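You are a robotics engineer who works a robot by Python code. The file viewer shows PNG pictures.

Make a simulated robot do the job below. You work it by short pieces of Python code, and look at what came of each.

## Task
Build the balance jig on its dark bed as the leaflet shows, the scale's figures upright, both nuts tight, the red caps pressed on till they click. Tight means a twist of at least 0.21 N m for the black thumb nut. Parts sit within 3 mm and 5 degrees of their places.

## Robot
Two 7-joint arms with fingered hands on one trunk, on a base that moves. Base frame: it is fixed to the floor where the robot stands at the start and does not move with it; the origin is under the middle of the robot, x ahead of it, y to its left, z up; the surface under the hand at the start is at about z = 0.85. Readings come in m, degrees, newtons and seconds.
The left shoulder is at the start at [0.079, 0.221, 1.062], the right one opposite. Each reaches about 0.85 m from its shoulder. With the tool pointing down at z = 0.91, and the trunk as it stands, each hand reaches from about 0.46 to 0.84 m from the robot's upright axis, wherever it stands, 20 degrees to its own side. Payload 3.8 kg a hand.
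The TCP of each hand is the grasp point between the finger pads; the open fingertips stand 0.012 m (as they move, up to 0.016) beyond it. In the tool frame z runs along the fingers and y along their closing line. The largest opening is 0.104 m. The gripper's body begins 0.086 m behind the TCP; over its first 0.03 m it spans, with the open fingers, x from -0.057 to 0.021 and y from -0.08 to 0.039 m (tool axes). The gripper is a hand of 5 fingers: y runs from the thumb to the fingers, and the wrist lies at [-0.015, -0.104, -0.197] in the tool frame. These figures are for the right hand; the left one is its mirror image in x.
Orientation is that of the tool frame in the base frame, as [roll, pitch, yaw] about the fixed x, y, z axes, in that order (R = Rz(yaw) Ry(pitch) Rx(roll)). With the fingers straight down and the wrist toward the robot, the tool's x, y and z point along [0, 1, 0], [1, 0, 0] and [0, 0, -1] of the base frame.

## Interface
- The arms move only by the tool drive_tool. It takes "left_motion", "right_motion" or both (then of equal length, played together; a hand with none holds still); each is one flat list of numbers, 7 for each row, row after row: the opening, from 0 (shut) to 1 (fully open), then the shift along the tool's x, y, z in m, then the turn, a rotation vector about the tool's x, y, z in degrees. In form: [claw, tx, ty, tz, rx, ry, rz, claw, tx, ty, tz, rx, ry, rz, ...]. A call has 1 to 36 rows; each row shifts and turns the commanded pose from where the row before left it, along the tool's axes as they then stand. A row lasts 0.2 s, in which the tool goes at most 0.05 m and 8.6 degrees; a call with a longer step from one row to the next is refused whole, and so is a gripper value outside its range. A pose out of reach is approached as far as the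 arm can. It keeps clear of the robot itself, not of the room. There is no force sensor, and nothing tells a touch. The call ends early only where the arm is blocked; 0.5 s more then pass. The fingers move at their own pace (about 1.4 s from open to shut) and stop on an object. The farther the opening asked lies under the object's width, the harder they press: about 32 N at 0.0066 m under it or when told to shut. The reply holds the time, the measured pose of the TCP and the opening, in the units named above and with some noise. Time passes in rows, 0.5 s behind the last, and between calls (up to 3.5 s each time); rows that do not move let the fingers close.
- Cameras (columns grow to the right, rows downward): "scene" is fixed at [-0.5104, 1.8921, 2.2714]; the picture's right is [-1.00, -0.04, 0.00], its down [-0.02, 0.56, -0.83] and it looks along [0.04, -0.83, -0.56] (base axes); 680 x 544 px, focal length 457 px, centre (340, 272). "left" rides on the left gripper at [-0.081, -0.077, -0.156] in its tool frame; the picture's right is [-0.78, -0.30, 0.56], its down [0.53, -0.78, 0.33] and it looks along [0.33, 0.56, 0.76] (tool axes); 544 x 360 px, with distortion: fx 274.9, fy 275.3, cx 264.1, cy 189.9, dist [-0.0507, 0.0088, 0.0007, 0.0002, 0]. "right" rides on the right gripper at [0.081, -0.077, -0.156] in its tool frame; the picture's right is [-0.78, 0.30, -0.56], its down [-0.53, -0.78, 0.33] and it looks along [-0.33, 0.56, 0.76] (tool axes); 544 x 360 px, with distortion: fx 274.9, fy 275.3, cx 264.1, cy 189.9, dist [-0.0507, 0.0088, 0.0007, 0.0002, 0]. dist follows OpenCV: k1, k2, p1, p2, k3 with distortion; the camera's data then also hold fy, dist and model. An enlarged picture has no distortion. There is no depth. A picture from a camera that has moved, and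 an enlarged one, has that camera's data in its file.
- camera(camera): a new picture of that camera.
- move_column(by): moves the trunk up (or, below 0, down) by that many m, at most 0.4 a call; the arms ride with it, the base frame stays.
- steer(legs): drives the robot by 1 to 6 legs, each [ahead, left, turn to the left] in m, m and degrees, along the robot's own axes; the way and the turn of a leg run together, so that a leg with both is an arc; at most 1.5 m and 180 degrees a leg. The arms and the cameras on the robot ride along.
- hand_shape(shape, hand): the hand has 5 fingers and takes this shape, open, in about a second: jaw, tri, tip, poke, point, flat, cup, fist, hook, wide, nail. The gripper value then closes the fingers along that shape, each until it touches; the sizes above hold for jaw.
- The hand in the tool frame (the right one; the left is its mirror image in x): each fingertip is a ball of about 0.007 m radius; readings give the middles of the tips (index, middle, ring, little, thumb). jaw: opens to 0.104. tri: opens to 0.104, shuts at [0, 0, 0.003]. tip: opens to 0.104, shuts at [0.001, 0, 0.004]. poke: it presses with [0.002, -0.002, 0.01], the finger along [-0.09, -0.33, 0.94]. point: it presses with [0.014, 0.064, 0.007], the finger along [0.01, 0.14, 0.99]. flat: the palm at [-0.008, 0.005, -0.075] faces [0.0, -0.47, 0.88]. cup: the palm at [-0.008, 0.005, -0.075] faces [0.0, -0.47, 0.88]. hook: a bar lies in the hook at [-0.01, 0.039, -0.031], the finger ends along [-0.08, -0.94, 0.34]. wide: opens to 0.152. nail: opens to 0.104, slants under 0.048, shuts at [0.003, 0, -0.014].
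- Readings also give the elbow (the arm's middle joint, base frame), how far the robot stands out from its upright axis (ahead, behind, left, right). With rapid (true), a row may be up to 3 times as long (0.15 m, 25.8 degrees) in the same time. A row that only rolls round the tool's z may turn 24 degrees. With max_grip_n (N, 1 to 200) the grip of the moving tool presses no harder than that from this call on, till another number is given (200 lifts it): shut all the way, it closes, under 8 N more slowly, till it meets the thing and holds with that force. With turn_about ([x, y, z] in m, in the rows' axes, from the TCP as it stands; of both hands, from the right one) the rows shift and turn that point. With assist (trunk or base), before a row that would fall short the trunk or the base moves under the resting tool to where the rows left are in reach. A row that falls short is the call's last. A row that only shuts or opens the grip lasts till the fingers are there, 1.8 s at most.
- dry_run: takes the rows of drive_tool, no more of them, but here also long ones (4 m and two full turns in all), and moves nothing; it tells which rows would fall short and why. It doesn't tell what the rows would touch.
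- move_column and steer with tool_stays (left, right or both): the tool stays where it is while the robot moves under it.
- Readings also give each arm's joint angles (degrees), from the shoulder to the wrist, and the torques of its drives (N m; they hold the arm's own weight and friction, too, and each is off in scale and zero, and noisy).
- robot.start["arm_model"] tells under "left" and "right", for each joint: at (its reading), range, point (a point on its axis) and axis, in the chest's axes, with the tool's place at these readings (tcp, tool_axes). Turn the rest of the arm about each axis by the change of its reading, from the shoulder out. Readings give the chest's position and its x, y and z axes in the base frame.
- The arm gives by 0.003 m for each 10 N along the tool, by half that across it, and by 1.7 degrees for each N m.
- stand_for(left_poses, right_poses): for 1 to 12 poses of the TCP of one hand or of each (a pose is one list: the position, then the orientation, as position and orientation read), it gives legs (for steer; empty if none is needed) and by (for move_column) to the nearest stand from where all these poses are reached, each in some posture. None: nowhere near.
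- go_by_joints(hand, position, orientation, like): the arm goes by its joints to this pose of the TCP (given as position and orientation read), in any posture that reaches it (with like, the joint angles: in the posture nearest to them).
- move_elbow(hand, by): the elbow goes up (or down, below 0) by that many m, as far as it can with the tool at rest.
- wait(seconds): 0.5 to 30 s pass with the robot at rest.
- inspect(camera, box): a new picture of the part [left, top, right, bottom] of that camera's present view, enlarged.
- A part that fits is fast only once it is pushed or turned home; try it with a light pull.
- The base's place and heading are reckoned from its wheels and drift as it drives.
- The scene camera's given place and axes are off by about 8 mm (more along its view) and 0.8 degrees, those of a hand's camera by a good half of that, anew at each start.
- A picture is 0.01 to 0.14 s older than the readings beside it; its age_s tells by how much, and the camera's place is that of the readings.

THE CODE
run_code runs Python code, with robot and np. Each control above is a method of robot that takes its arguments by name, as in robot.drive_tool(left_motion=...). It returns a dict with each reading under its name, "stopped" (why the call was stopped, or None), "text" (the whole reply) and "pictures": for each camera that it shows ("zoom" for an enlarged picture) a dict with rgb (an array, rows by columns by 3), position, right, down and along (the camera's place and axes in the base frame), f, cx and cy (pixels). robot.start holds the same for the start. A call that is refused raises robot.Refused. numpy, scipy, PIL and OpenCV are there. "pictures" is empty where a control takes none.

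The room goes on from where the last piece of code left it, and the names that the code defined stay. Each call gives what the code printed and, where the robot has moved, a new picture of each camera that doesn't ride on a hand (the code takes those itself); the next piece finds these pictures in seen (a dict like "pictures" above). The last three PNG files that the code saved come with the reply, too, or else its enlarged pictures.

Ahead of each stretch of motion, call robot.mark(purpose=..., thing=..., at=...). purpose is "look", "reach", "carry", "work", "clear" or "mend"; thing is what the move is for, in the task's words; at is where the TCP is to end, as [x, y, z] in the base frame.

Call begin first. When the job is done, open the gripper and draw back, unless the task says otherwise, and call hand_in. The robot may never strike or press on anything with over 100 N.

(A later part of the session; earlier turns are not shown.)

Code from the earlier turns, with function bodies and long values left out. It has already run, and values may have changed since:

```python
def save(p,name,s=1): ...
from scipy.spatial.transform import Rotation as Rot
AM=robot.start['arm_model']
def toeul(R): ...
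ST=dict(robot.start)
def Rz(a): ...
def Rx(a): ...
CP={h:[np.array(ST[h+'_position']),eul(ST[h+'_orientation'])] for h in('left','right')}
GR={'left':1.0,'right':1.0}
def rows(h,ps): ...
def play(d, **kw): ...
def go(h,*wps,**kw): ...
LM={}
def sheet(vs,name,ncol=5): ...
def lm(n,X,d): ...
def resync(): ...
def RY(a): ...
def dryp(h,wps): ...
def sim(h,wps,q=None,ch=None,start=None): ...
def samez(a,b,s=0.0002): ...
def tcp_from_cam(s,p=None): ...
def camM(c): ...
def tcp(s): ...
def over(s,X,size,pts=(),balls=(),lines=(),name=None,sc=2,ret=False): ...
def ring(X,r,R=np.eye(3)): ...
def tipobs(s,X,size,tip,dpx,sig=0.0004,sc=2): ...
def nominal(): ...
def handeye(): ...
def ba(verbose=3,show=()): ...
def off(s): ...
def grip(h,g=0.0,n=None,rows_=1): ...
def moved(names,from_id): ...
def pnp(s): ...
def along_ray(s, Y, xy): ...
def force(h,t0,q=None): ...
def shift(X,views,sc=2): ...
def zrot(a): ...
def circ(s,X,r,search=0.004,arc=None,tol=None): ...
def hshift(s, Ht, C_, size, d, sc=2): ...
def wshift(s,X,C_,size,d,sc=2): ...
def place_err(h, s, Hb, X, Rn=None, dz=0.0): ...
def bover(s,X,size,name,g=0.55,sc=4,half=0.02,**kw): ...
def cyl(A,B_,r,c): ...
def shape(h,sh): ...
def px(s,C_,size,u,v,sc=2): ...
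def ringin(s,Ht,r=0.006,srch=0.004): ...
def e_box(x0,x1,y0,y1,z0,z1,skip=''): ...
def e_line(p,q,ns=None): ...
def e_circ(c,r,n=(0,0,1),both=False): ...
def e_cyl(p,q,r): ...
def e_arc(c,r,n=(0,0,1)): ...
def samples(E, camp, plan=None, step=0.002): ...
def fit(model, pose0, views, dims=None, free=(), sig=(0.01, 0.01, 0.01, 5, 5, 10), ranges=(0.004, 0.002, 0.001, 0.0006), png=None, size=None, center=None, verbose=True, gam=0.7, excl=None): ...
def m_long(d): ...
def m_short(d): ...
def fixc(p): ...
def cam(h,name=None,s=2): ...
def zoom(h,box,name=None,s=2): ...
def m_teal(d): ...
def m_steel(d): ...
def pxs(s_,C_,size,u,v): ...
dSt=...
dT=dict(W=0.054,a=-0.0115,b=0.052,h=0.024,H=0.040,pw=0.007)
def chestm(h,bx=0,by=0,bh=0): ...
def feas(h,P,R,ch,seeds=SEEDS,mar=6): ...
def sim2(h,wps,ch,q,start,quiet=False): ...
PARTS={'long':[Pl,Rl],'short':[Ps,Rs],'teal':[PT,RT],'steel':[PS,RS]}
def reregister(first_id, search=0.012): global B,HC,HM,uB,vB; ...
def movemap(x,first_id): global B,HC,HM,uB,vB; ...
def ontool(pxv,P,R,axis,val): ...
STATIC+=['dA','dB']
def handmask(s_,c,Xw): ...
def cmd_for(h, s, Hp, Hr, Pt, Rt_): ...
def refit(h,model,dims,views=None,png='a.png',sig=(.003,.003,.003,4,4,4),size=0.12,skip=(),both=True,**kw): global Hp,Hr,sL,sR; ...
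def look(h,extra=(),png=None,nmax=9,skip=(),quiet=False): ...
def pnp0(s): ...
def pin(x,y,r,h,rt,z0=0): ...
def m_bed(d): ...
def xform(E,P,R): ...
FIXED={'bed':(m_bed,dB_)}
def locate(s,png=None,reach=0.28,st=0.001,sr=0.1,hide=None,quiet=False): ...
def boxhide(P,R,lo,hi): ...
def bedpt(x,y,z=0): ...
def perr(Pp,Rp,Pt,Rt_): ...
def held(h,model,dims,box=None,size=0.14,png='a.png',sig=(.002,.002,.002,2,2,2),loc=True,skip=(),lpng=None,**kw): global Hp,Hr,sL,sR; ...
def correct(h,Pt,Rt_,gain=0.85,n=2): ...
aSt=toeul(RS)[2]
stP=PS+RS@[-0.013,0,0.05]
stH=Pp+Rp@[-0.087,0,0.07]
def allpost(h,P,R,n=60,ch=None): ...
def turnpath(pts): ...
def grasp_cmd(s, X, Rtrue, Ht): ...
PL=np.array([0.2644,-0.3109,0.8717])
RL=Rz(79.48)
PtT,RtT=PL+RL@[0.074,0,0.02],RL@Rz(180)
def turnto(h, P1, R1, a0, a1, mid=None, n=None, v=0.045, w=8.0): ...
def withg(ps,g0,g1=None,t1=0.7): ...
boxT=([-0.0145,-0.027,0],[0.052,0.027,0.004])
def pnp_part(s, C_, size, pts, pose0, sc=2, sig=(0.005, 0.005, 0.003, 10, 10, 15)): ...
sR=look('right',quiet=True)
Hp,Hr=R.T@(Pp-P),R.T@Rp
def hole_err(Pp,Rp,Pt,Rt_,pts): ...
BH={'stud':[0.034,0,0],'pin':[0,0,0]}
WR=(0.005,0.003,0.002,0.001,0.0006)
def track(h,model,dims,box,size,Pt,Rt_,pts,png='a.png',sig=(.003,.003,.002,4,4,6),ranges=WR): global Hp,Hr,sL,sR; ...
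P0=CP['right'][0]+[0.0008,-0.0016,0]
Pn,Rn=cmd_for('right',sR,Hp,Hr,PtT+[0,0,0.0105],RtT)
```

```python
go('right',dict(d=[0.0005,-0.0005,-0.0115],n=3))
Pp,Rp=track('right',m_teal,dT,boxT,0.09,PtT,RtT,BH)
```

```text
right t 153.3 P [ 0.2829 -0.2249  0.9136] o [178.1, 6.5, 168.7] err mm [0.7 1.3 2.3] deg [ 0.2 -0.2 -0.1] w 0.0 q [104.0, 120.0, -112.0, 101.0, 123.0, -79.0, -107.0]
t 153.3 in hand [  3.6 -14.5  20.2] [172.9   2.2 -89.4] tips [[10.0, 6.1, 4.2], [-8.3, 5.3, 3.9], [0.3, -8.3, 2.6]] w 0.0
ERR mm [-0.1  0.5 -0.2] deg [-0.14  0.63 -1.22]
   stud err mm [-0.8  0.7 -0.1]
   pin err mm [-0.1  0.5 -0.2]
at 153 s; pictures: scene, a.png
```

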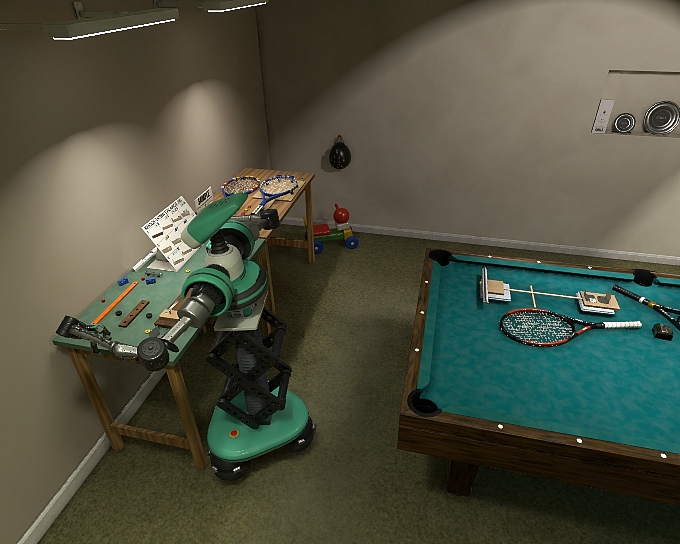

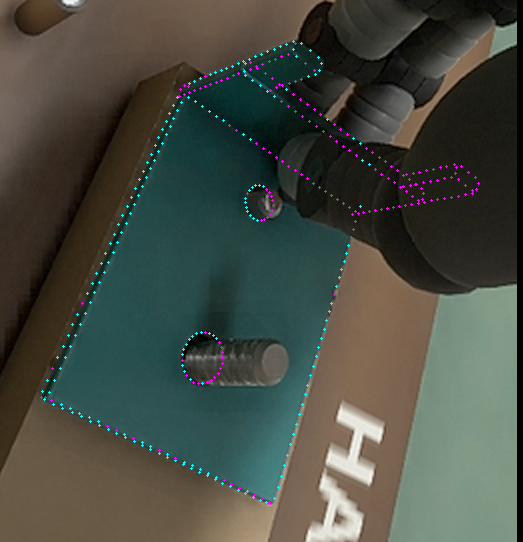

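```python
PARTS['teal']=[PtT.copy(),RtT.copy()]
PtS,RtS=PL+RL@[-0.074,0,0.02],RL.copy()
up=np.array([0.285,-0.21,0.985])
def dryroute(h,pts):
    ps=[(np.array(P,float),R,1.0) for P,R in turnpath(pts)]
    try:
        r=robot.dry_run(**{h+'_motion':rows(h,ps)});print(len(ps),r['text'].split('fingertips')[0][:420])
    except Exception as e: print('refused',e)
    return ps
for a0,a1 in((aSt,79.5),(aSt-180,-100.5)):
    print(a0,a1)
    for mid in ([0.40,0.0,1.0],[0.45,-0.1,1.02]):
        dryroute('right',[(CP['right'][0],79),(up,79),(stP+[0,0,0.07],a0),(stP,a0),(stP+[0,0,0.09],a0),(mid,(a0+a1)/2),(stH+[0,0,0.05],a1),(stH,a1)])
allpost('right',stH,RY(-100.5));print();allpost('right',stH,RY(79.5));print();allpost('right',stP,RY(aSt-180));print();allpost('right',stP,RY(aSt))
print(AM['right']['range'])
```

```text
154.84819003795155 79.5
16 every row is in reach
right 
16 every row is in reach
right 
-25.151809962048446 -100.5
16 right hand would fall short: row 3, 4, 5, 6, 7, 8, 9, 10, 11, 12, 13, 14, 15 (row 3: joint 4 at its end (1 is at the shoulder); short by 0.03 m and 5.0 degrees; another posture of the arm reaches the last pose; with assist the robot looks for a place from which the rows are in reach)
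right 
16 right hand would fall short: row 3, 4, 5, 6, 7, 8, 9, 10, 11, 12, 13 (row 3: joint 4 at its end (1 is at the shoulder); short by 0.03 m and 5.0 degrees; another posture of the arm reaches the last pose; with assist the robot looks for a place from which the rows are in reach)
right 
    m32 [113, 9, 112, 112, -80, -26, -29] elbow [ 0.35 -0.02  1.29]
    m28 [43, 5, 74, 112, -46, -83, 4] elbow [0.26 0.   0.99]
    m26 [77, 121, -93, 112, -127, 74, -77] elbow [-0.05 -0.21  1.25]
    m26 [140, 22, 121, 112, -29, 0, -102] elbow [ 0.27 -0.08  1.39]
    m26 [78, 121, -93, 112, 53, -75, 102] elbow [-0.05 -0.21  1.25]

    m22 [-28, 112, -45, 49, 6, 93, 28] elbow [ 0.14 -0.22  1.28]
    m18 [45, 98, -72, 49, -37, 97, 45] elbow [ 0.07 -0.24  1.23]
    m14 [143, 65, 133, 49, 17, 94, 23] elbow [ 0.16 -0.22  1.28]
    m12 [103, 99, -112, 49, -53, 103, 51] elbow [ 0.06 -0.24  1.2 ]
    m12 [20, 100, -56, 49, 152, -95, -138] elbow [ 0.08 -0.23  1.24]

    m22 [98, 0, -112, 105, -120, 93, -45] elbow [0.37 0.08 1.22]
    m18 [109, -5, -119, 106, 69, -84, 139] elbow [0.36 0.11 1.27]
    m6 [11, -17, -50, 105, -44, -106, 57] elbow [0.13 0.16 0.94]
    m3 [7, -20, -48, 105, 132, 103, -126] elbow [0.11 0.18 0.95]

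    m32 [85, 9, -97, 74, 120, -81, -95] elbow [0.36 0.04 1.16]
    m32 [86, 9, -99, 74, -57, 80, 84] elbow [0.36 0.04 1.17]
    m3 [116, -10, -144, 74, 0, 64, 55] elbow [0.35 0.12 1.3 ]
    m2 [50, -2, -48, 74, 72, -113, -92] elbow [0.3  0.09 1.03]
    m1 [50, -3, -47, 74, -110, 114, 88] elbow [0.3  0.09 1.02]
[[-66.0, 170.0], [-23.0, 147.0], [-147.0, 147.0], [2.0, 144.0], [-164.0, 164.0], [-115.0, 115.0], [-172.0, 172.0]]
at 153 s; pictures: scene
```

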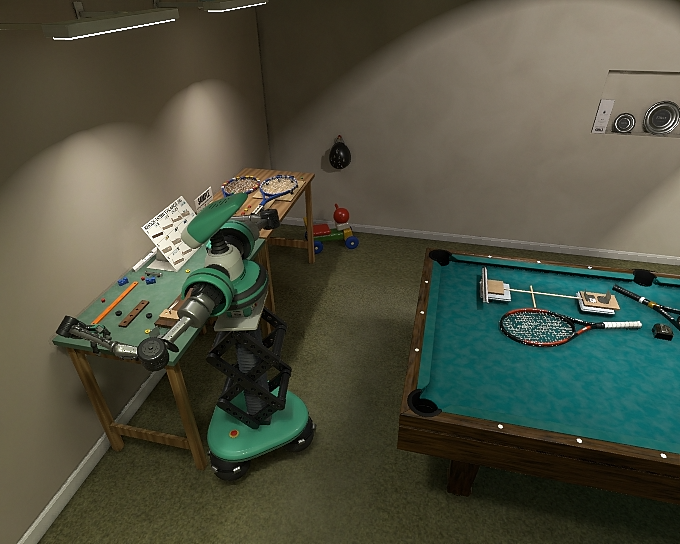

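```python
Pb,Rb=PARTS['steel'];stP=Pb+Rb@[-0.0133,0,0.044];stH=PtS+RtS@[-0.0133,0,0.044];a0,a1=aSt-180,-100.5
for m1,m2,m3 in (([0.44,-0.08,1.0],[0.52,0.08,1.0],[0.42,-0.2,1.0]),([0.48,-0.05,1.0],[0.54,0.08,1.0],[0.44,-0.2,1.0])):
    pts=[(CP['right'][0],79),(up,79),(m1,45),([0.47,0.2,1.0],0),(stP+[0,0,0.07],a0),(stP,a0),(stP+[0,0,0.09],a0),(m2,-50),(m3,-75),(stH+[0,0,0.05],a1),(stH,a1)]
    ps=dryroute('right',pts)
q=sim('right',[(p,r) for p,r,g in ps])
```

```text
20 every row is in reach
right 
21 every row is in reach
right 
[ 0.285 -0.21   0.985] q [102.0, 118.0, -100.0, 105.0, 123.0, -90.0, -92.0] err 0.0000 worst 0.0000 elbow [-0.03 -0.21  1.19]
[ 0.35   -0.1567  0.99  ] q [102.0, 111.0, -100.0, 110.0, 122.0, -76.0, -73.0] err 0.0000 worst 0.0000 elbow [-0.   -0.23  1.2 ]
[ 0.415  -0.1033  0.995 ] q [102.0, 102.0, -100.0, 113.0, 116.0, -63.0, -52.0] err 0.0000 worst 0.0000 elbow [ 0.04 -0.23  1.2 ]
[ 0.48 -0.05  1.  ] q [101.0, 90.0, -99.0, 113.0, 105.0, -54.0, -28.0] err 0.0001 worst 0.0001 elbow [ 0.1  -0.23  1.21]
[0.4767 0.0333 1.    ] q [101.0, 85.0, -100.0, 127.0, 79.0, -51.0, 16.0] err 0.0000 worst 0.0000 elbow [ 0.13 -0.23  1.21]
[0.4733 0.1167 1.    ] q [101.0, 69.0, -100.0, 133.0, 58.0, -63.0, 57.0] err 0.0002 worst 0.0002 elbow [ 0.21 -0.21  1.22]
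[0.47 0.2  1.  ] q [100.0, 47.0, -98.0, 130.0, 53.0, -81.0, 88.0] err 0.0002 worst 0.0002 elbow [ 0.3  -0.14  1.23]
[0.4453 0.2761 0.9816] q [97.0, 26.0, -98.0, 123.0, 53.0, -96.0, 110.0] err 0.0001 worst 0.0001 elbow [ 0.35 -0.04  1.22]
[0.4206 0.3522 0.9632] q [92.0, 5.0, -97.0, 109.0, 56.0, -107.0, 126.0] err 0.0001 worst 0.0001 elbow [0.37 0.06 1.2 ]
[0.4206 0.3522 0.8932] q [87.0, 4.0, -105.0, 105.0, 50.0, -101.0, 129.0] err 0.0000 worst 0.0000 elbow [0.36 0.07 1.17]
[0.4206 0.3522 0.9832] q [94.0, 6.0, -95.0, 109.0, 58.0, -108.0, 125.0] err 0.0000 worst 0.0000 elbow [0.37 0.06 1.21]
[0.4604 0.2614 0.9888] q [95.0, 21.0, -95.0, 115.0, 58.0, -108.0, 124.0] err 0.0000 worst 0.0000 elbow [ 0.36 -0.02  1.21]
[0.5002 0.1707 0.9944] q [96.0, 36.0, -95.0, 116.0, 58.0, -105.0, 119.0] err 0.0000 worst 0.0000 elbow [ 0.33 -0.09  1.22]
[0.54 0.08 1.  ] q [97.0, 47.0, -96.0, 112.0, 57.0, -101.0, 113.0] err 0.0000 worst 0.0000 elbow [ 0.3  -0.13  1.22]
[ 0.5067 -0.0133  1.    ] q [98.0, 63.0, -97.0, 120.0, 56.0, -101.0, 113.0] err 0.0000 worst 0.0000 elbow [ 0.23 -0.19  1.22]
[ 0.4733 -0.1067  1.    ] q [99.0, 78.0, -98.0, 123.0, 54.0, -100.0, 109.0] err 0.0000 worst 0.0000 elbow [ 0.16 -0.22  1.22]
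[ 0.44 -0.2   1.  ] q [99.0, 91.0, -98.0, 120.0, 53.0, -96.0, 103.0] err 0.0000 worst 0.0000 elbow [ 0.1  -0.24  1.21]
[ 0.3762 -0.2656  0.9952] q [99.0, 105.0, -98.0, 122.0, 51.0, -95.0, 100.0] err 0.0000 worst 0.0000 elbow [ 0.03 -0.23  1.21]
[ 0.3123 -0.3312  0.9905] q [99.0, 116.0, -97.0, 120.0, 50.0, -92.0, 96.0] err 0.0000 worst 0.0000 elbow [-0.03 -0.22  1.2 ]
[ 0.2485 -0.3967  0.9857] q [98.0, 124.0, -97.0, 113.0, 49.0, -88.0, 91.0] err 0.0000 worst 0.0000 elbow [-0.06 -0.2   1.2 ]
[ 0.2485 -0.3967  0.9357] q [97.0, 123.0, -105.0, 111.0, 46.0, -81.0, 97.0] err 0.0000 worst 0.0000 elbow [-0.06 -0.2   1.2 ]
at 153 s; pictures: scene
```

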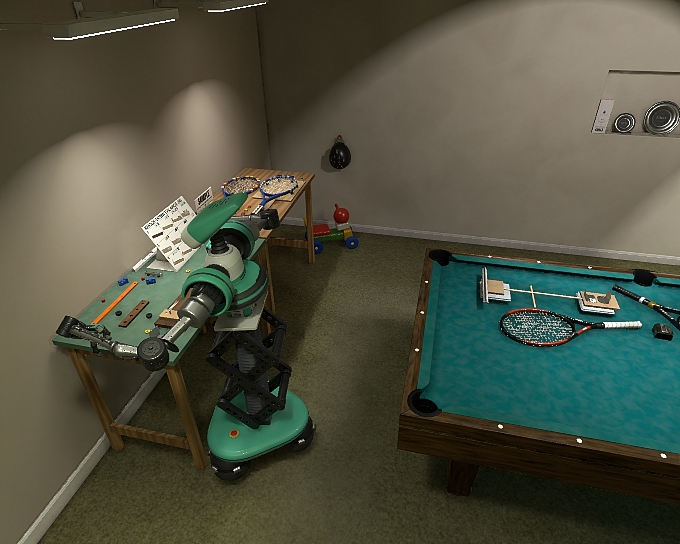

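```python
from scipy.interpolate import PchipInterpolator
def psi_of(R): return np.degrees(np.arctan2(R[1,1]-R[0,0]*0+0,R[0,1]))
def route(h,pts,R1=None,g1=None,v=0.045,w=8.0,t0=0.0,t1=0.7,start=None):
    # smooth path from the commanded pose through [(P,psi),...]; the tilt blends to that of R1
    P0,R0,g0=start or (*CP[h],GR[h]);a0=psi_of(R0);a0+=360*np.round((pts[0][1]-a0)/360)
    T0=RY(a0).T@R0;T1=np.eye(3) if R1 is None else RY(pts[-1][1]).T@R1;rv=Rot.from_matrix(T0.T@T1).as_rotvec()
    K=np.array([np.r_[P0,a0]]+[np.r_[p,a] for p,a in pts]);c=[max(np.linalg.norm(b[:3]-a[:3])/v,abs(b[3]-a[3])/w) for a,b in zip(K[:-1],K[1:])]
    L=np.r_[0,np.cumsum(c)];f=PchipInterpolator(L/L[-1],K);u=np.linspace(0,1,400);F=f(u)
    cost=np.r_[0,np.cumsum(np.maximum(np.linalg.norm(np.diff(F[:,:3],axis=0),axis=1)/v,np.hypot(np.diff(F[:,3]),np.degrees(np.linalg.norm(rv))/399)/w))]
    n=max(1,int(np.ceil(cost[-1]*1.05)));s=np.arange(1,n+1)/n
    if n>=4: s=0.9*s+0.1*(0.5-0.5*np.cos(np.pi*s))
    g1=g0 if g1 is None else g1;out=[]
    for t in np.interp(s*cost[-1],cost,u):
        x=f(t);out.append((x[:3],RY(x[3])@T0@Rot.from_rotvec(rv*t).as_matrix(),g0+(g1-g0)*np.clip((t-t0)/(t1-t0),0,1)))
    return out
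def chk(h,ps):
    t=robot.dry_run(**{h+'_motion':rows(h,ps[:36])})['text'].split('fingertips')[0][:420];print(len(ps),'rows:',t);return 'every row' in t
robot.mark(purpose='clear',thing='teal bracket',at=[0.285,-0.22,0.97])
P0=CP['right'][0].copy()
go('right',dict(P=P0+[0,0,0.0015],g=0.16,jump=True,n=2),dict(P=P0+[0,0,0.02],n=1),dict(P=P0+[0.001,0,0.052],R=RY(78),n=1))
Pp,Rp=track('right',m_teal,dT,boxT,0.09,PtT,RtT,BH) if False else (None,None)
sR=look('right',quiet=True);locate(sR,hide=boxhide(PtT,RtT,[-0.0145,-0.027,0],[0.052,0.027,0.03]))
Pp,Rp,_=fit(m_teal,(PtT,RtT),[sR],dT,sig=(.002,.002,.002,2,2,3),png='b.png',excl=handmask,size=0.09);perr(Pp,Rp,PtT,RtT)
robot.mark(purpose='reach',thing='steel bracket',at=stP.round(3).tolist())
ps=route('right',[([0.32,-0.18,0.995],70),([0.45,-0.05,1.0],42),([0.46,0.2,0.995],-2),(stP+[0.003,-0.015,0.07],a0),(stP+[0,0,0.036],a0)],R1=RY(a0)@Rx(-4),g1=0.26)
if chk('right',ps): play({'right':ps})
sR=look('right',png='o.png')
Pp,Rp,d_=fit(m_steel,PARTS['steel'],[sR],dSt,free=('H',),sig=(.002,.002,.0005,.3,.3,2),png='a.png',excl=handmask,size=0.11)
perr(Pp,Rp,*PARTS['steel']);save(sR['p'],'r.png',2)
```

```text
right t 155.4 P [ 0.2834 -0.2257  0.9651] o [179.9, 0.2, 168.0] err mm [0.2 0.5 1.8] deg [ 0.1 -0.2  0. ] w 0.0179 q [104.0, 117.0, -105.0, 101.0, 122.0, -88.0, -96.0]
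  located: tcp [ 0.2833 -0.2248  0.9631] shift [ 0.3 -0.  -0.7] -cmd [ 0.1  1.4 -0.2] deg [ 0.18 -0.2   0.03] 5 tiles
fit P [ 0.278  -0.2376  0.8909] rpy [  -0.7    -0.73 -101.77] moved mm [ 0.1  0.6 -0.8] deg [-0.6  0.8 -1.3] sd [0.07 0.04 0.16] [0.16 0.14 0.07] {}
ERR mm [ 0.1  0.6 -0.8] deg [-0.58  0.82 -1.25]
17 rows: every row is in reach
right 
right t 159.4 P [0.4202 0.3525 0.9301] o [175.9, 0.1, 64.6] err mm [-0.4  0.3  0.9] deg [-0.1 -0.  -0.2] w 0.0271 q [94.0, 2.0, -106.0, 107.0, 55.0, -103.0, 132.0]
snap 118 right used {'st2': 0.11, 'st1': 0.06, 'y1': 0.07, 'c4': 0.15, 'n2': 0.05, 'sc1': 0.11} not [] 
   tcp [0.4209 0.3529 0.9298] -cmd mm [0.3 0.7 0.6] deg [-0.16 -0.11 -0.22] -rd [ 0.7  0.4 -0.3]
fit P [0.4092 0.3565 0.8487] rpy [ -0.07   0.04 154.87] moved mm [ 0.6 -1.3 -0.5] deg [ 0.  -0.1  0. ] sd [0.05 0.08 0.24] [0.15 0.12 0.09] {'H': np.float64(55.5)}
ERR mm [ 0.6 -1.3 -0.5] deg [ 0.05 -0.08  0.02]
at 159 s; pictures: scene, o.png, a.png, r.png
```

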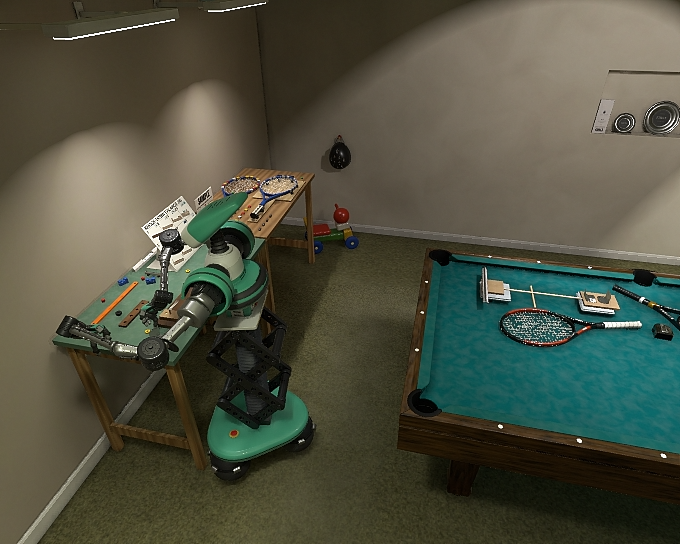

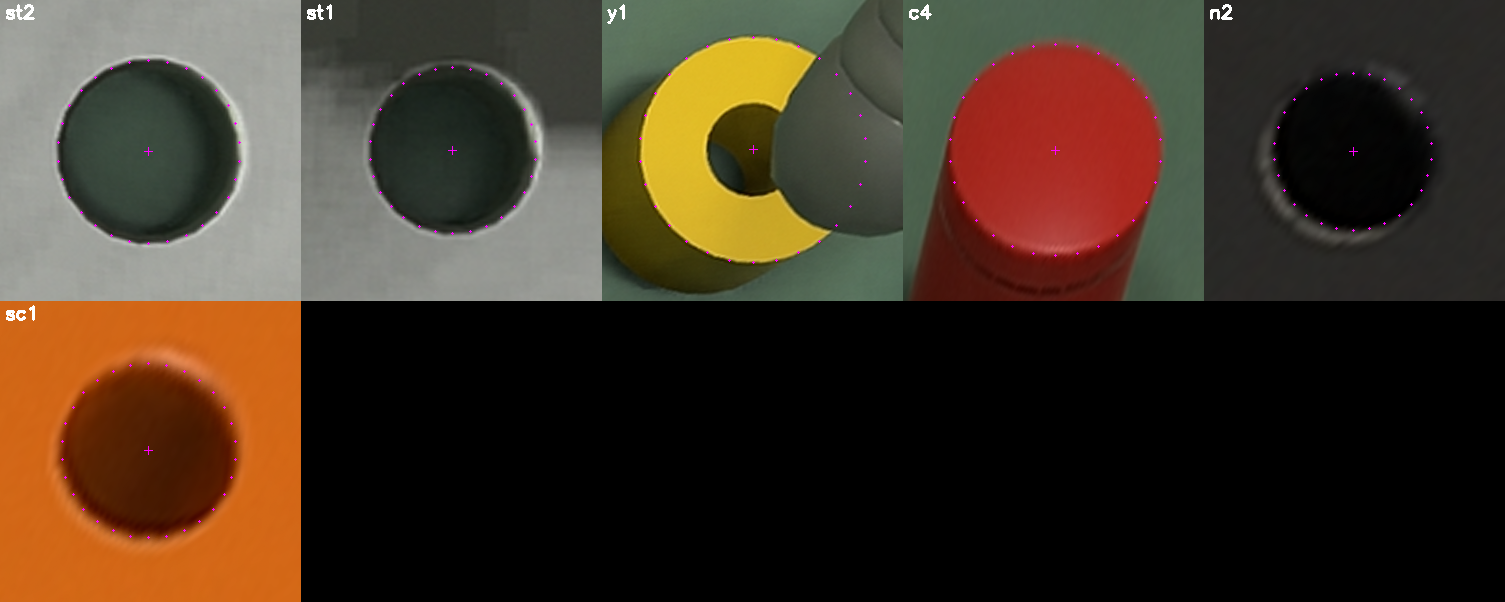

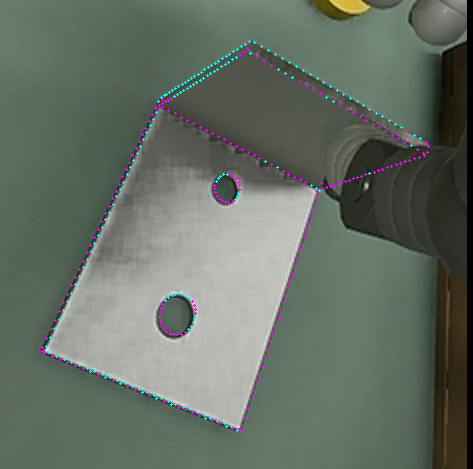

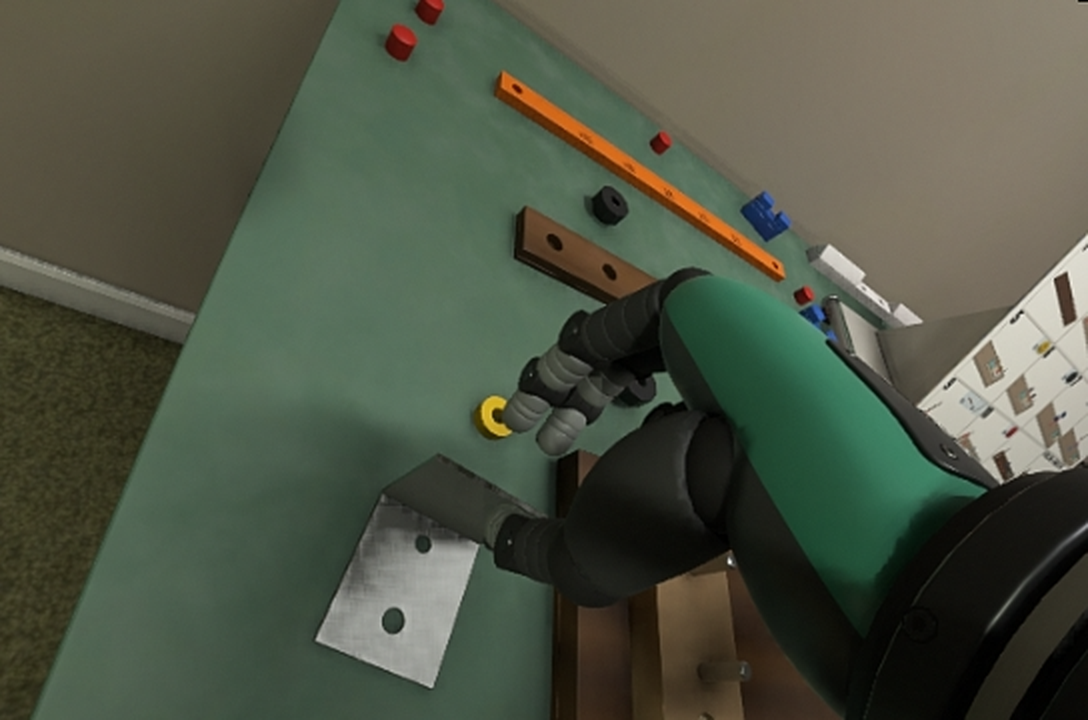

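```python
d=LM['st2']-LM['st1'];Pb=np.r_[LM['st1'][:2],0.8496];Rb=Rz(np.degrees(np.arctan2(d[1],d[0])));print(np.linalg.norm(d),toeul(Rb))
Pp,Rp,d_=fit(m_steel,(Pb,Rb),[sR],dict(W=0.054,a=-0.0115,b=0.052,H=0.055),free=('H','a','b','W'),sig=(.0002,.0002,.0002,.1,.1,.3),png='a.png',excl=handmask,size=0.075,ranges=(0.002,0.001,0.0006))
over(sR,Pb+Rb@[0.012,0,0.015],0.06,name='b.png')
```

```text
0.033840430740994305 [  0.       0.     154.9505]
fit P [0.4085 0.3576 0.8496] rpy [  0.02  -0.01 154.97] moved mm [ 0.   0.1 -0. ] deg [-0.  0.  0.] sd [0.06 0.06 0.11] [0.06 0.05 0.06] {'H': np.float64(56.1), 'a': np.float64(-12.0), 'b': np.float64(51.4), 'W': np.float64(53.2)}
at 159 s; pictures: a.png, b.png
```

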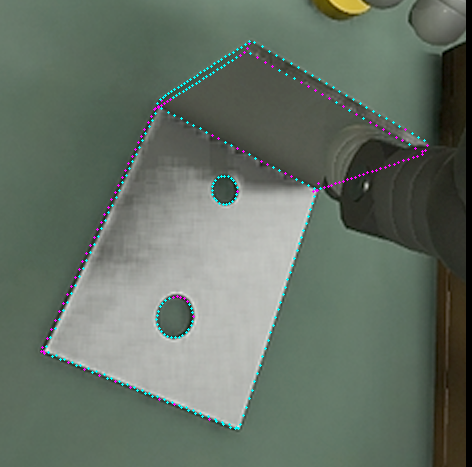

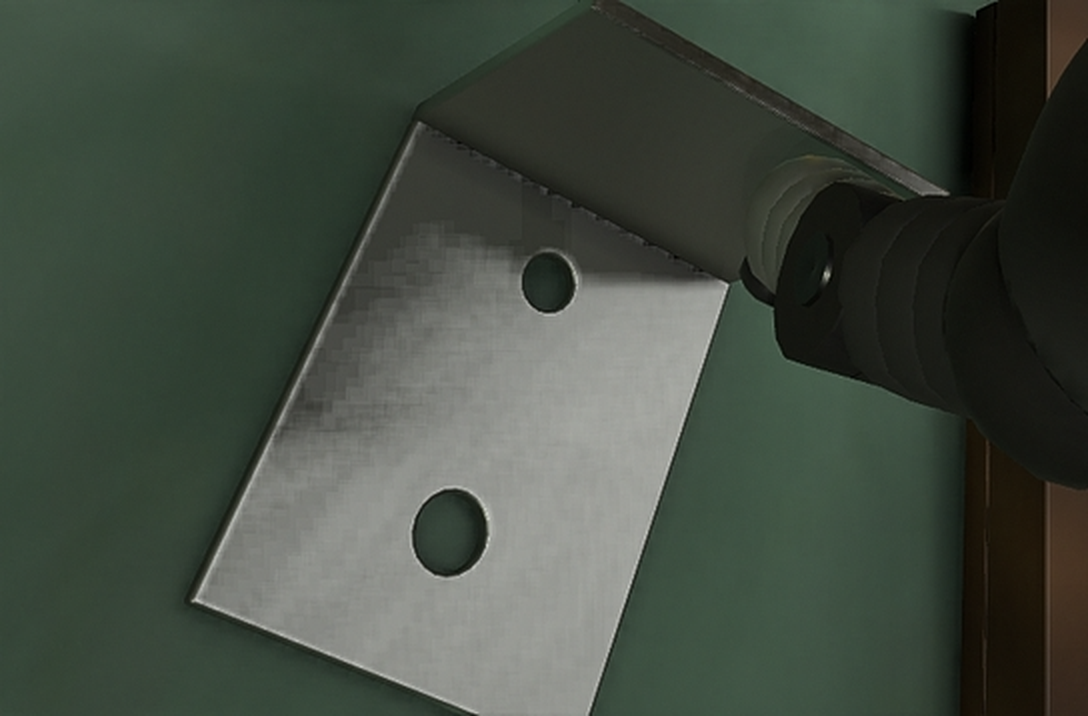

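```python
dSt={k:float(v) for k,v in d_.items()};PARTS['steel']=[Pb,Rb];a0=toeul(Rb)[2]-180
Pg,Rg=grasp_cmd(sR,Pb+Rb@[-0.0135,0,0.040],RY(a0)@Rx(-4),[0,-0.0003,0.0037]);print(Pg)
go('right',dict(P=Pg+[0,0,0.012],R=Rg,g=0.16,n=2),dict(P=Pg,g=0.10,n=2))
grip('right',0,7)
for n in('st1','st2'): STATIC.remove(n)
sR=look('right');P,R=tcp(sR);Hp,Hr=R.T@(Pb-P),R.T@Rb
Pp,Rp=held('right',m_steel,dSt,size=0.10,loc=False,png='a0.png',ranges=WR)
perr(Pp,Rp,Pb,Rb);print(Hp,toeul(Hr),ST['right_fingertips'],ST['right_width'])
robot.mark(purpose='carry',thing='steel bracket',at=stH.round(3).tolist())
go('right',dict(d=[0,0,0.008],n=1),dict(d=[0,0,0.03],n=2))
Pp,Rp=held('right',m_steel,dSt,size=0.10,loc=False,sig=(.004,.004,.003,8,8,6),ranges=(0.008,)+WR)
print(Hp,toeul(Hr),ST['right_fingertips'],ST['right_width'])
```

```text
[0.4205 0.3511 0.8927]
right t 160.7 P [0.4213 0.3525 0.8936] o [176.2, -0.3, 65.2] err mm [0.8 1.4 0.9] deg [ 0.2 -0.1  0. ] w 0.0136 q [90.0, 1.0, -109.0, 105.0, 50.0, -100.0, 133.0]
right t 162.0 P [0.4212 0.3522 0.8937] o [176.2, -0.3, 65.2] err mm [0.7 1.1 1. ] deg [ 0.2 -0.1  0. ] w 0.0 q [90.0, 1.0, -109.0, 105.0, 51.0, -100.0, 133.0]
snap 119 right used {} not [] 
   tcp [0.4205 0.3521 0.8937] -cmd mm [-0.  1.  1.] deg [ 0.16 -0.09  0.02] -rd [-0.7 -0.1  0. ]
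snap 120 right used {} not [] 
   tcp [0.4205 0.3521 0.8937] -cmd mm [-0.  1.  1.] deg [ 0.16 -0.09  0.02] -rd [-0.7 -0.1  0. ]
fit P [0.4065 0.358  0.8504] rpy [ -1.51  -0.11 151.39] moved mm [-2.1  0.4  0.8] deg [ 1.4 -0.6 -3.6] sd [0.04 0.08 0.16] [0.1  0.11 0.08] {}
ERR mm [-2.1  0.4  0.8] deg [ 1.4  -0.58 -3.57]
[-0.0007 -0.018   0.0422] [179.0254   3.9294 -86.1931] [[0.0081, 0.0063, 0.0045], [-0.0085, 0.0038, 0.0042], [-0.0242, -0.007, -0.0588], [-0.036, -0.0079, -0.0652], [0.0, -0.009, 0.0031]] 0.0
right t 163.1 P [0.4204 0.3519 0.9309] o [176.2, -0.3, 65.1] err mm [-0.1  0.8  0.2] deg [ 0.2 -0.1 -0.1] w 0.0 q [94.0, 2.0, -105.0, 108.0, 54.0, -103.0, 132.0]
snap 121 right used {'y1': 0.04, 'c4': 0.06, 'n2': 0.05, 'sc1': 0.09} not [] 
   tcp [0.4201 0.3538 0.9314] -cmd mm [-0.4  2.7  0.6] deg [ 0.24 -0.15  0.  ] -rd [-0.3  1.9  0.5]
fit P [0.4077 0.3614 0.8876] rpy [ -3.61   1.54 150.25] moved mm [ 1.6  1.6 -0.4] deg [ 1.  -2.4 -1.1] sd [0.04 0.07 0.14] [0.1  0.09 0.07] {}
[ 0.0014 -0.0173  0.0427] [177.0923   2.2854 -85.0883] [[0.0089, 0.005, 0.0037], [-0.0075, 0.0046, 0.0048], [-0.0249, -0.0064, -0.0655], [-0.0367, -0.0058, -0.0704], [0.0, -0.009, 0.0031]] 0.0
at 163 s; pictures: scene, a0.png, a.png
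```

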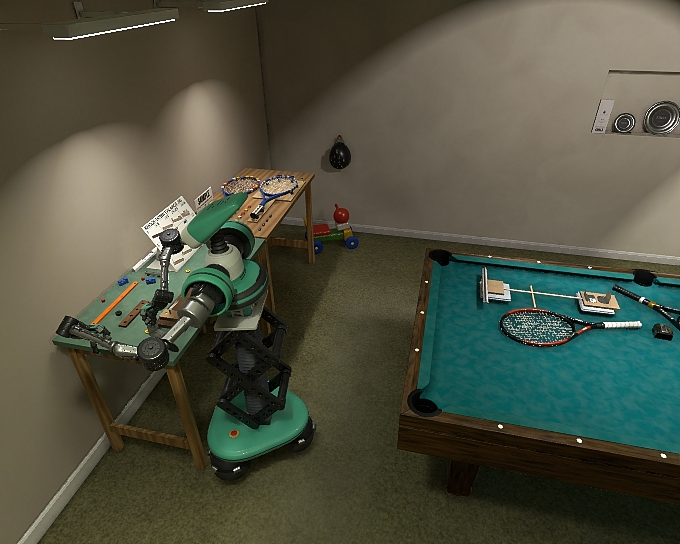

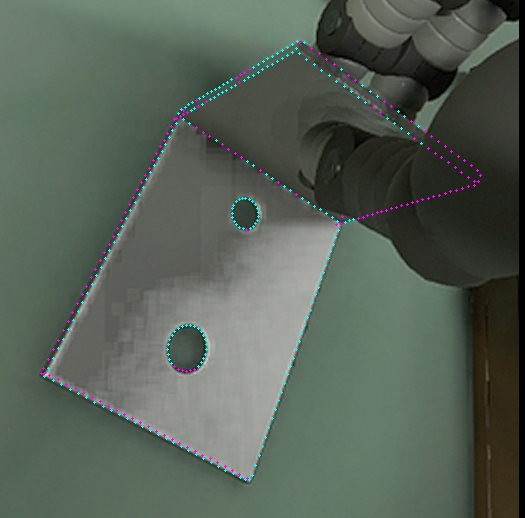

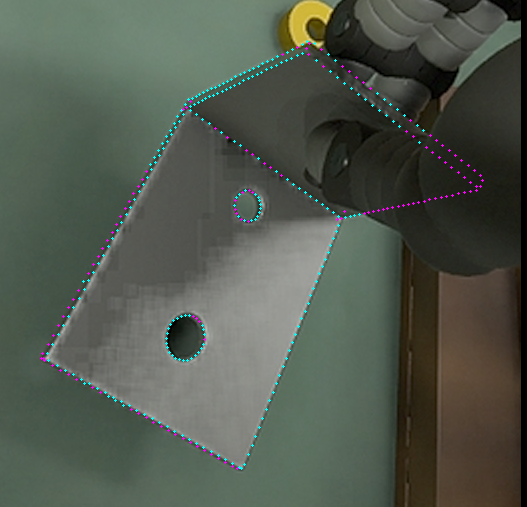

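```python
Pn,Rn=cmd_for('right',sR,Hp,Hr,PtS+[0,0,0.031],RtS);Pn=Pn+[0,0.0015,0];a1=psi_of(Rn);print(Pn,a1)
ps=route('right',[([0.44,0.31,0.99],-29),([0.52,0.08,1.005],-50),([0.42,-0.2,1.005],-75),(Pn+[0.012,0.012,0.028],a1),(Pn,a1)],R1=Rn)
if chk('right',ps): play({'right':ps})
FIXED['teal']=(m_teal,dT);PARTS['teal']=[PtT+[0,0.0005,0],Rz(-101.7)]
boxS=([-0.015,-0.027,0],[0.052,0.027,0.056])
Pp,Rp=track('right',m_steel,dSt,boxS,0.10,PtS,RtS,BH,ranges=(0.007,)+WR)
locate(sR,'l.png',hide=boxhide(Pp,Rp,[-0.015,-0.027,0],[0.052,0.027,0.003]))
```

```text
[ 0.2507 -0.4007  0.9653] -95.4811532615124
22 rows: every row is in reach
right 
right t 168.1 P [ 0.2482 -0.3998  0.9648] o [178.1, 3.5, -5.7] err mm [-2.5  0.9 -0.5] deg [ 0.1  0.1 -0.1] w 0.0 q [115.0, 126.0, -110.0, 112.0, 39.0, -91.0, 82.0]
t 168.1 in hand [  1.2 -17.   42.6] [178.6   2.  -83.6] tips [[9.0, 6.0, 5.0], [-7.5, 4.6, 4.8], [0.0, -9.0, 3.1]] w 0.0
ERR mm [-2.2  0.9 31.2] deg [ 0.11  1.88 -1.51]
   stud err mm [-1.3  0.8 31.1]
   pin err mm [-2.2  0.9 31.2]
  located: tcp [ 0.2482 -0.3985  0.9654] shift [-0.4 -0.2 -0.7] -cmd [-2.5  2.1  0.1] deg [ 0.11 -0.1  -0.04] 4 tiles
at 168 s; pictures: scene, a.png, l.png
```

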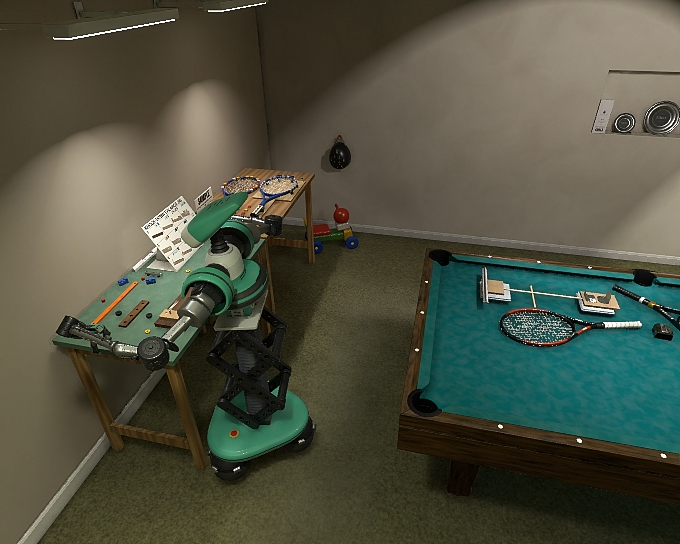

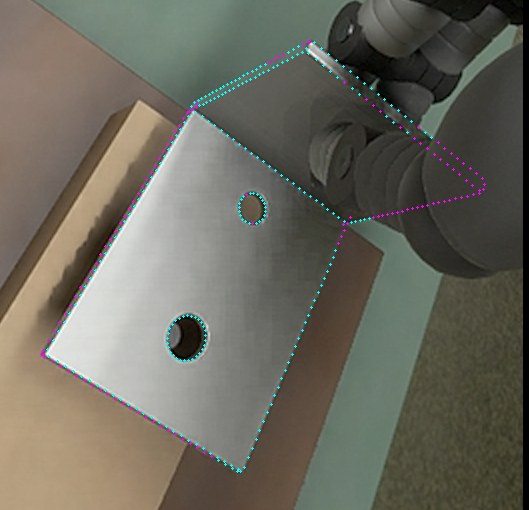

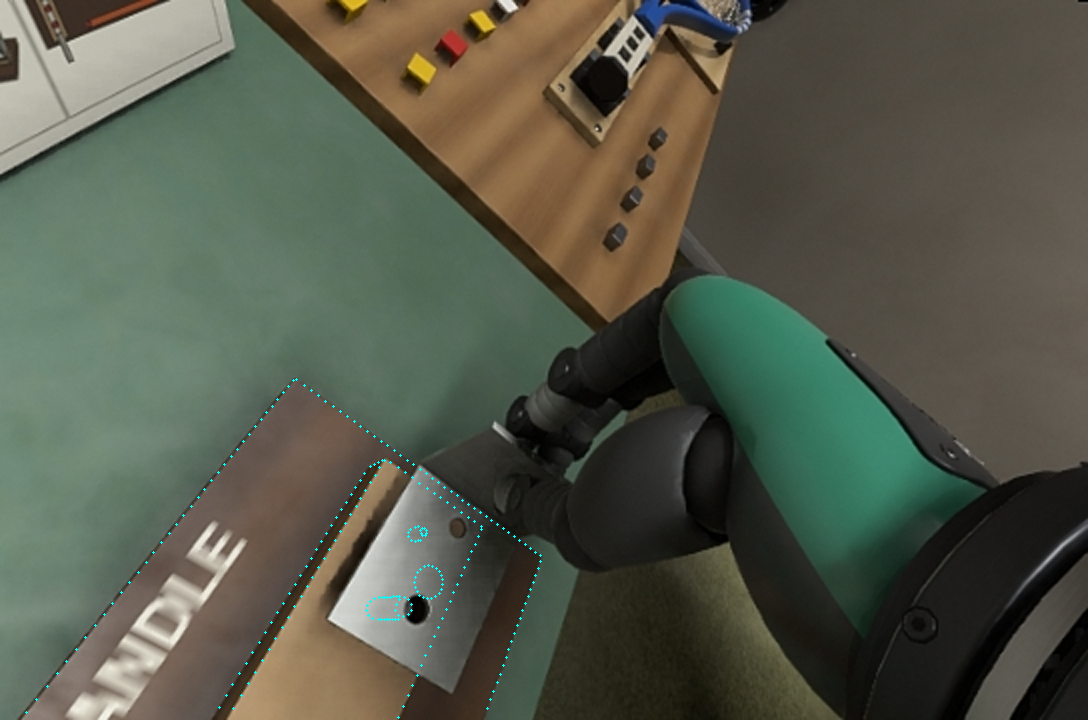

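```python
Pn,Rn=cmd_for('right',sR,Hp,Hr,PtS+[0,0,0.0278],RtS);print(Pn-CP['right'][0])
go('right',dict(P=Pn,R=Rn,n=2))
Pp,Rp=track('right',m_steel,dSt,boxS,0.10,PtS,RtS,BH)
```

```text
[ 0.0016 -0.0007 -0.0027]
right t 168.9 P [ 0.2502 -0.4009  0.9638] o [178.3, 1.8, -4.0] err mm [-2.1  0.4  1.2] deg [0.3 0.1 0.1] w 0.0 q [115.0, 127.0, -110.0, 113.0, 39.0, -88.0, 81.0]
t 168.9 in hand [  1.2 -17.   42.6] [178.7   2.2 -83.6] tips [[9.0, 6.0, 5.0], [-7.5, 4.6, 4.8], [0.0, -9.0, 3.1]] w 0.0
ERR mm [ 1.5 -0.2 30.4] deg [0.35 0.2  0.22]
   stud err mm [ 1.3 -0.2 30.5]
   pin err mm [ 1.5 -0.2 30.4]
at 169 s; pictures: scene, a.png
```

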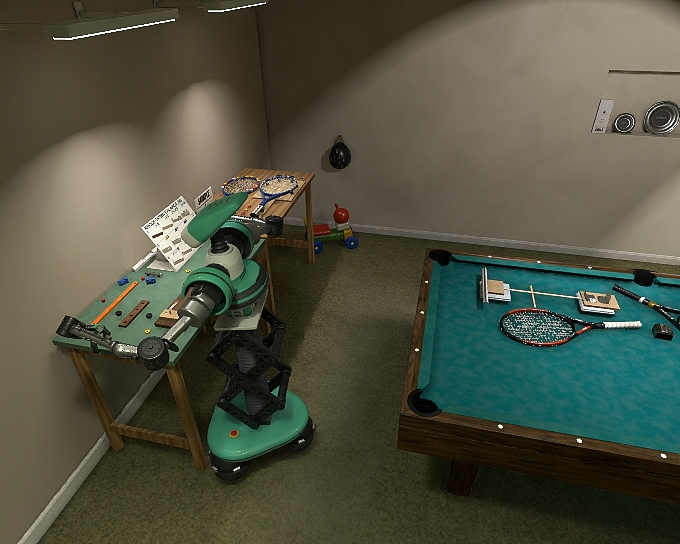

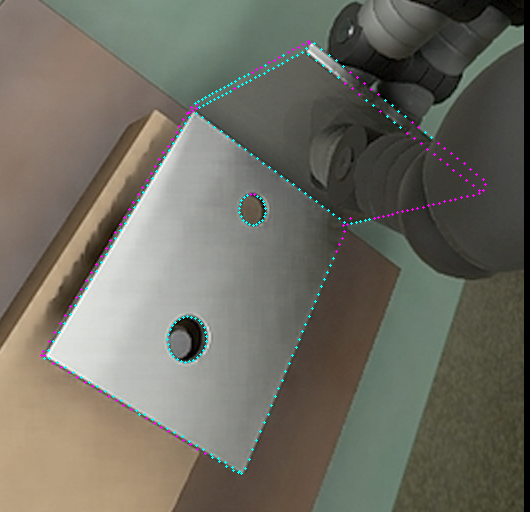

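```python
go('right',dict(d=[-0.0012,0.0002,-0.003],n=2))
Pp,Rp=track('right',m_steel,dSt,boxS,0.10,PtS,RtS,BH)
STUD=[PL+RL@[0.04,0,0.0455],PL+RL@[-0.04,0,0.0455]]
bover(sR,STUD[1],0.02,'b.png',half=0.012,lines=[ring(STUD[1],0.0033),ring(Pp+Rp@[0.034,0,0.003],0.00475,Rp)])
```

```text
right t 169.5 P [ 0.2502 -0.4011  0.9606] o [178.3, 1.8, -4.0] err mm [-0.9  0.   1. ] deg [0.3 0.1 0.1] w 0.0 q [115.0, 127.0, -110.0, 113.0, 39.0, -88.0, 81.0]
t 169.5 in hand [  1.1 -17.   42.6] [178.9   2.  -83.6] tips [[9.0, 6.0, 5.0], [-7.5, 4.6, 4.8], [0.0, -9.0, 3.1]] w 0.0
ERR mm [ 0.1 -1.1 25.7] deg [0.23 0.47 0.17]
   stud err mm [ 0.  -1.1 25.8]
   pin err mm [ 0.1 -1.1 25.7]
at 170 s; pictures: scene, a.png, b.png
```

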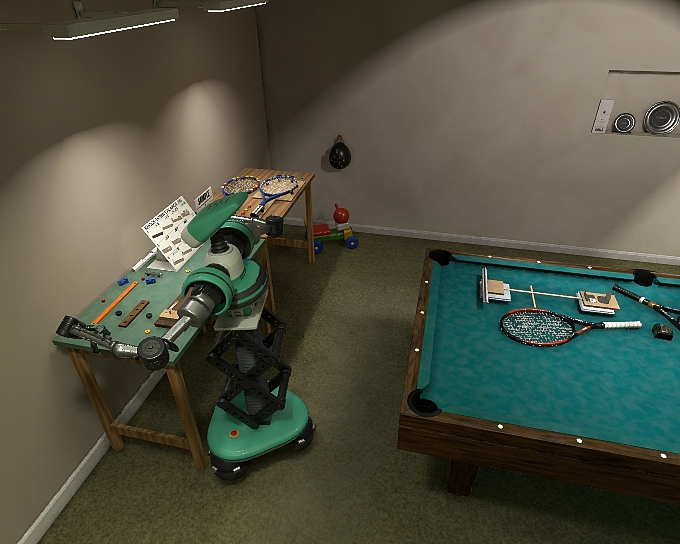

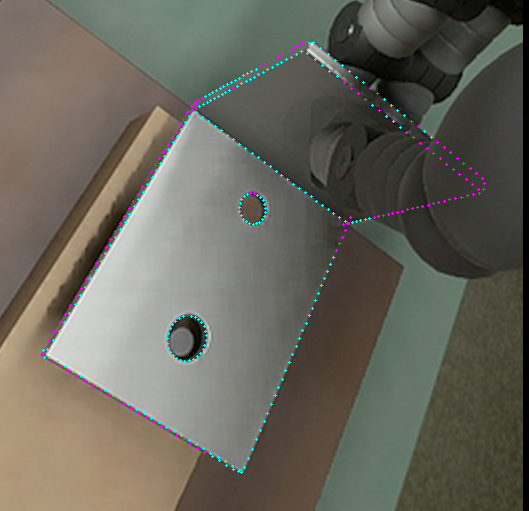

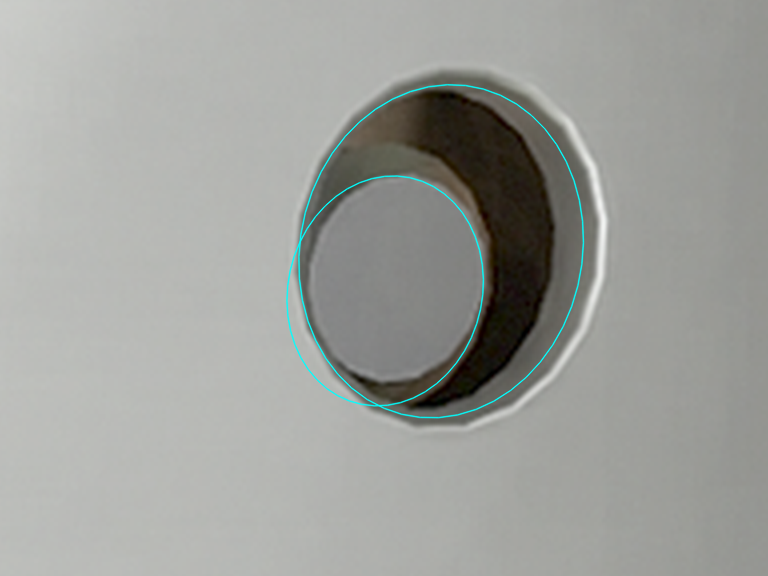

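```python
go('right',dict(d=[0,0.0012,0],n=1),dict(d=[0,0,-0.008],n=2))
Pp,Rp=track('right',m_steel,dSt,boxS,0.10,PtS,RtS,BH)
e=Pp+Rp@[0.034,0,0]-(PtS+RtS@[0.034,0,0])
if e[2]<0.021:
    e=Pp-PtS
    go('right',dict(d=[-e[0]*0.7,-e[1]*0.7,-0.006],n=1),dict(d=[0,0,-e[2]+0.006-0.0012],n=3))
    Pp,Rp=track('right',m_steel,dSt,boxS,0.10,PtS,RtS,BH)
```

```text
right t 170.4 P [ 0.2508 -0.4014  0.9537] o [178.3, 1.9, -4.0] err mm [-0.3 -1.5  2.1] deg [0.3 0.2 0.1] w 0.0 q [115.0, 127.0, -112.0, 112.0, 38.0, -87.0, 82.0]
t 170.4 in hand [  1.2 -17.2  42.5] [178.9   2.3 -83.6] tips [[9.0, 6.0, 5.0], [-7.5, 4.6, 4.8], [0.0, -9.0, 3.1]] w 0.0
ERR mm [-0.1 -1.  18.2] deg [0.54 0.51 0.13]
   stud err mm [-0.1 -1.  18.4]
   pin err mm [-0.1 -1.  18.2]
right t 171.5 P [ 0.2518 -0.3987  0.9351] o [178.2, 1.9, -3.9] err mm [0.7 0.5 2.9] deg [0.2 0.2 0.2] w 0.0 q [114.0, 126.0, -114.0, 112.0, 37.0, -84.0, 84.0]
t 171.5 in hand [  1.2 -17.   42.5] [178.6   2.2 -83.3] tips [[9.0, 6.0, 5.0], [-7.5, 4.6, 4.8], [0.0, -9.0, 3.1]] w 0.0
ERR mm [1.1 0.8 1.5] deg [ 0.22  0.13 -0.05]
   stud err mm [1.2 0.8 1.6]
   pin err mm [1.1 0.8 1.5]
at 172 s; pictures: scene, a.png
```

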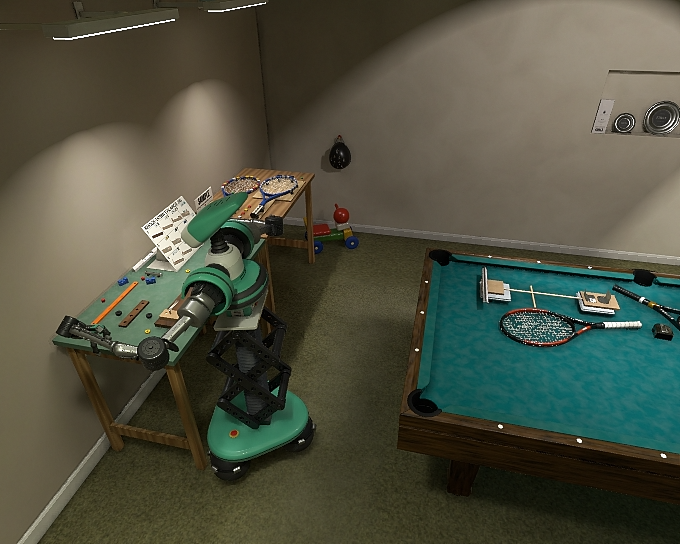

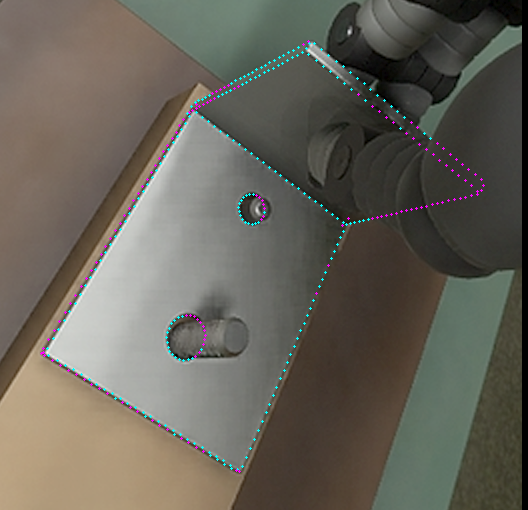

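```python
go('right',dict(d=[-0.0005,-0.0003,-0.0012],n=1))
robot.mark(purpose='clear',thing='steel bracket',at=[0.256,-0.39,0.98])
P0=CP['right'][0].copy()
go('right',dict(P=P0+[0,0,0.0005],g=0.18,jump=True,n=2),dict(P=P0+[0,0,0.022],n=1),dict(P=P0+[0.004,0.004,0.048],R=RY(-90),n=1))
sR=look('right',quiet=True);locate(sR,hide=boxhide(PtS,RtS,*boxS))
Pp,Rp,_=fit(m_steel,(PtS,RtS),[sR],dSt,sig=(.002,.002,.002,2,2,3),png='b.png',excl=handmask,size=0.09);perr(Pp,Rp,PtS,RtS)
PARTS['steel']=[np.r_[Pp[:2],PtS[2]],Rz(toeul(Rp)[2])]
for a in (170,-190+45,-190-45): print(a);allpost('right',STUD[1],RY(a))
```

```text
right t 171.9 P [ 0.252  -0.3988  0.9348] o [178.2, 1.9, -3.9] err mm [1.4 0.7 3.8] deg [0.2 0.2 0.2] w 0.0 q [114.0, 126.0, -114.0, 112.0, 37.0, -84.0, 84.0]
right t 174.3 P [ 0.256  -0.3977  0.9804] o [179.9, 0.1, -0.1] err mm [ 1.4 -2.2  1.4] deg [-0.1  0.1 -0.1] w 0.0192 q [114.0, 128.0, -105.0, 114.0, 43.0, -87.0, 76.0]
  located: tcp [ 0.2542 -0.397   0.9792] shift [-0.9  0.1 -1.3] -cmd [-0.4 -1.5  0.2] deg [-0.07  0.1  -0.09] 4 tiles
fit P [ 0.251  -0.3847  0.8902] rpy [-0.15 -0.37 79.39] moved mm [ 0.1 -1.  -1.5] deg [ 0.3 -0.2 -0.1] sd [0.06 0.04 0.16] [0.09 0.12 0.07] {}
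ERR mm [ 0.1 -1.  -1.5] deg [ 0.34 -0.22 -0.09]
170
    m36 [98, 14, 109, 81, 45, 79, -73] elbow [ 0.35 -0.04  1.22]
    m26 [101, 15, 112, 81, -138, -77, 109] elbow [ 0.35 -0.05  1.23]
    m25 [-23, 122, -30, 81, -50, 81, -17] elbow [ 0.16 -0.2   1.32]
    m11 [33, 98, -53, 81, -82, 104, -7] elbow [ 0.08 -0.24  1.24]
    m5 [59, 13, 75, 81, 91, 110, -85] elbow [ 0.31 -0.03  1.06]
-145
    m32 [11, 115, -46, 103, -92, 80, -32] elbow [ 0.08 -0.22  1.32]
    m25 [105, 2, 114, 103, 47, 43, -113] elbow [0.36 0.02 1.25]
    m22 [51, -1, 72, 103, -79, -89, 53] elbow [0.29 0.03 1.02]
    m14 [82, 106, -96, 103, 67, -101, 143] elbow [ 0.03 -0.23  1.22]
    m12 [138, 25, 135, 103, -31, 38, -57] elbow [ 0.27 -0.08  1.37]
-235
    m27 [-31, 118, -33, 65, -20, 88, 3] elbow [ 0.17 -0.21  1.3 ]
    m21 [110, 35, 121, 65, -141, -94, 151] elbow [ 0.29 -0.13  1.26]
    m12 [29, 97, -52, 65, -58, 103, 21] elbow [ 0.09 -0.24  1.23]
    m12 [94, 29, 108, 65, 60, 103, -37] elbow [ 0.32 -0.11  1.2 ]
    m10 [50, 95, -70, 65, 118, -105, -158] elbow [ 0.08 -0.24  1.22]
at 174 s; pictures: scene, b.png
```

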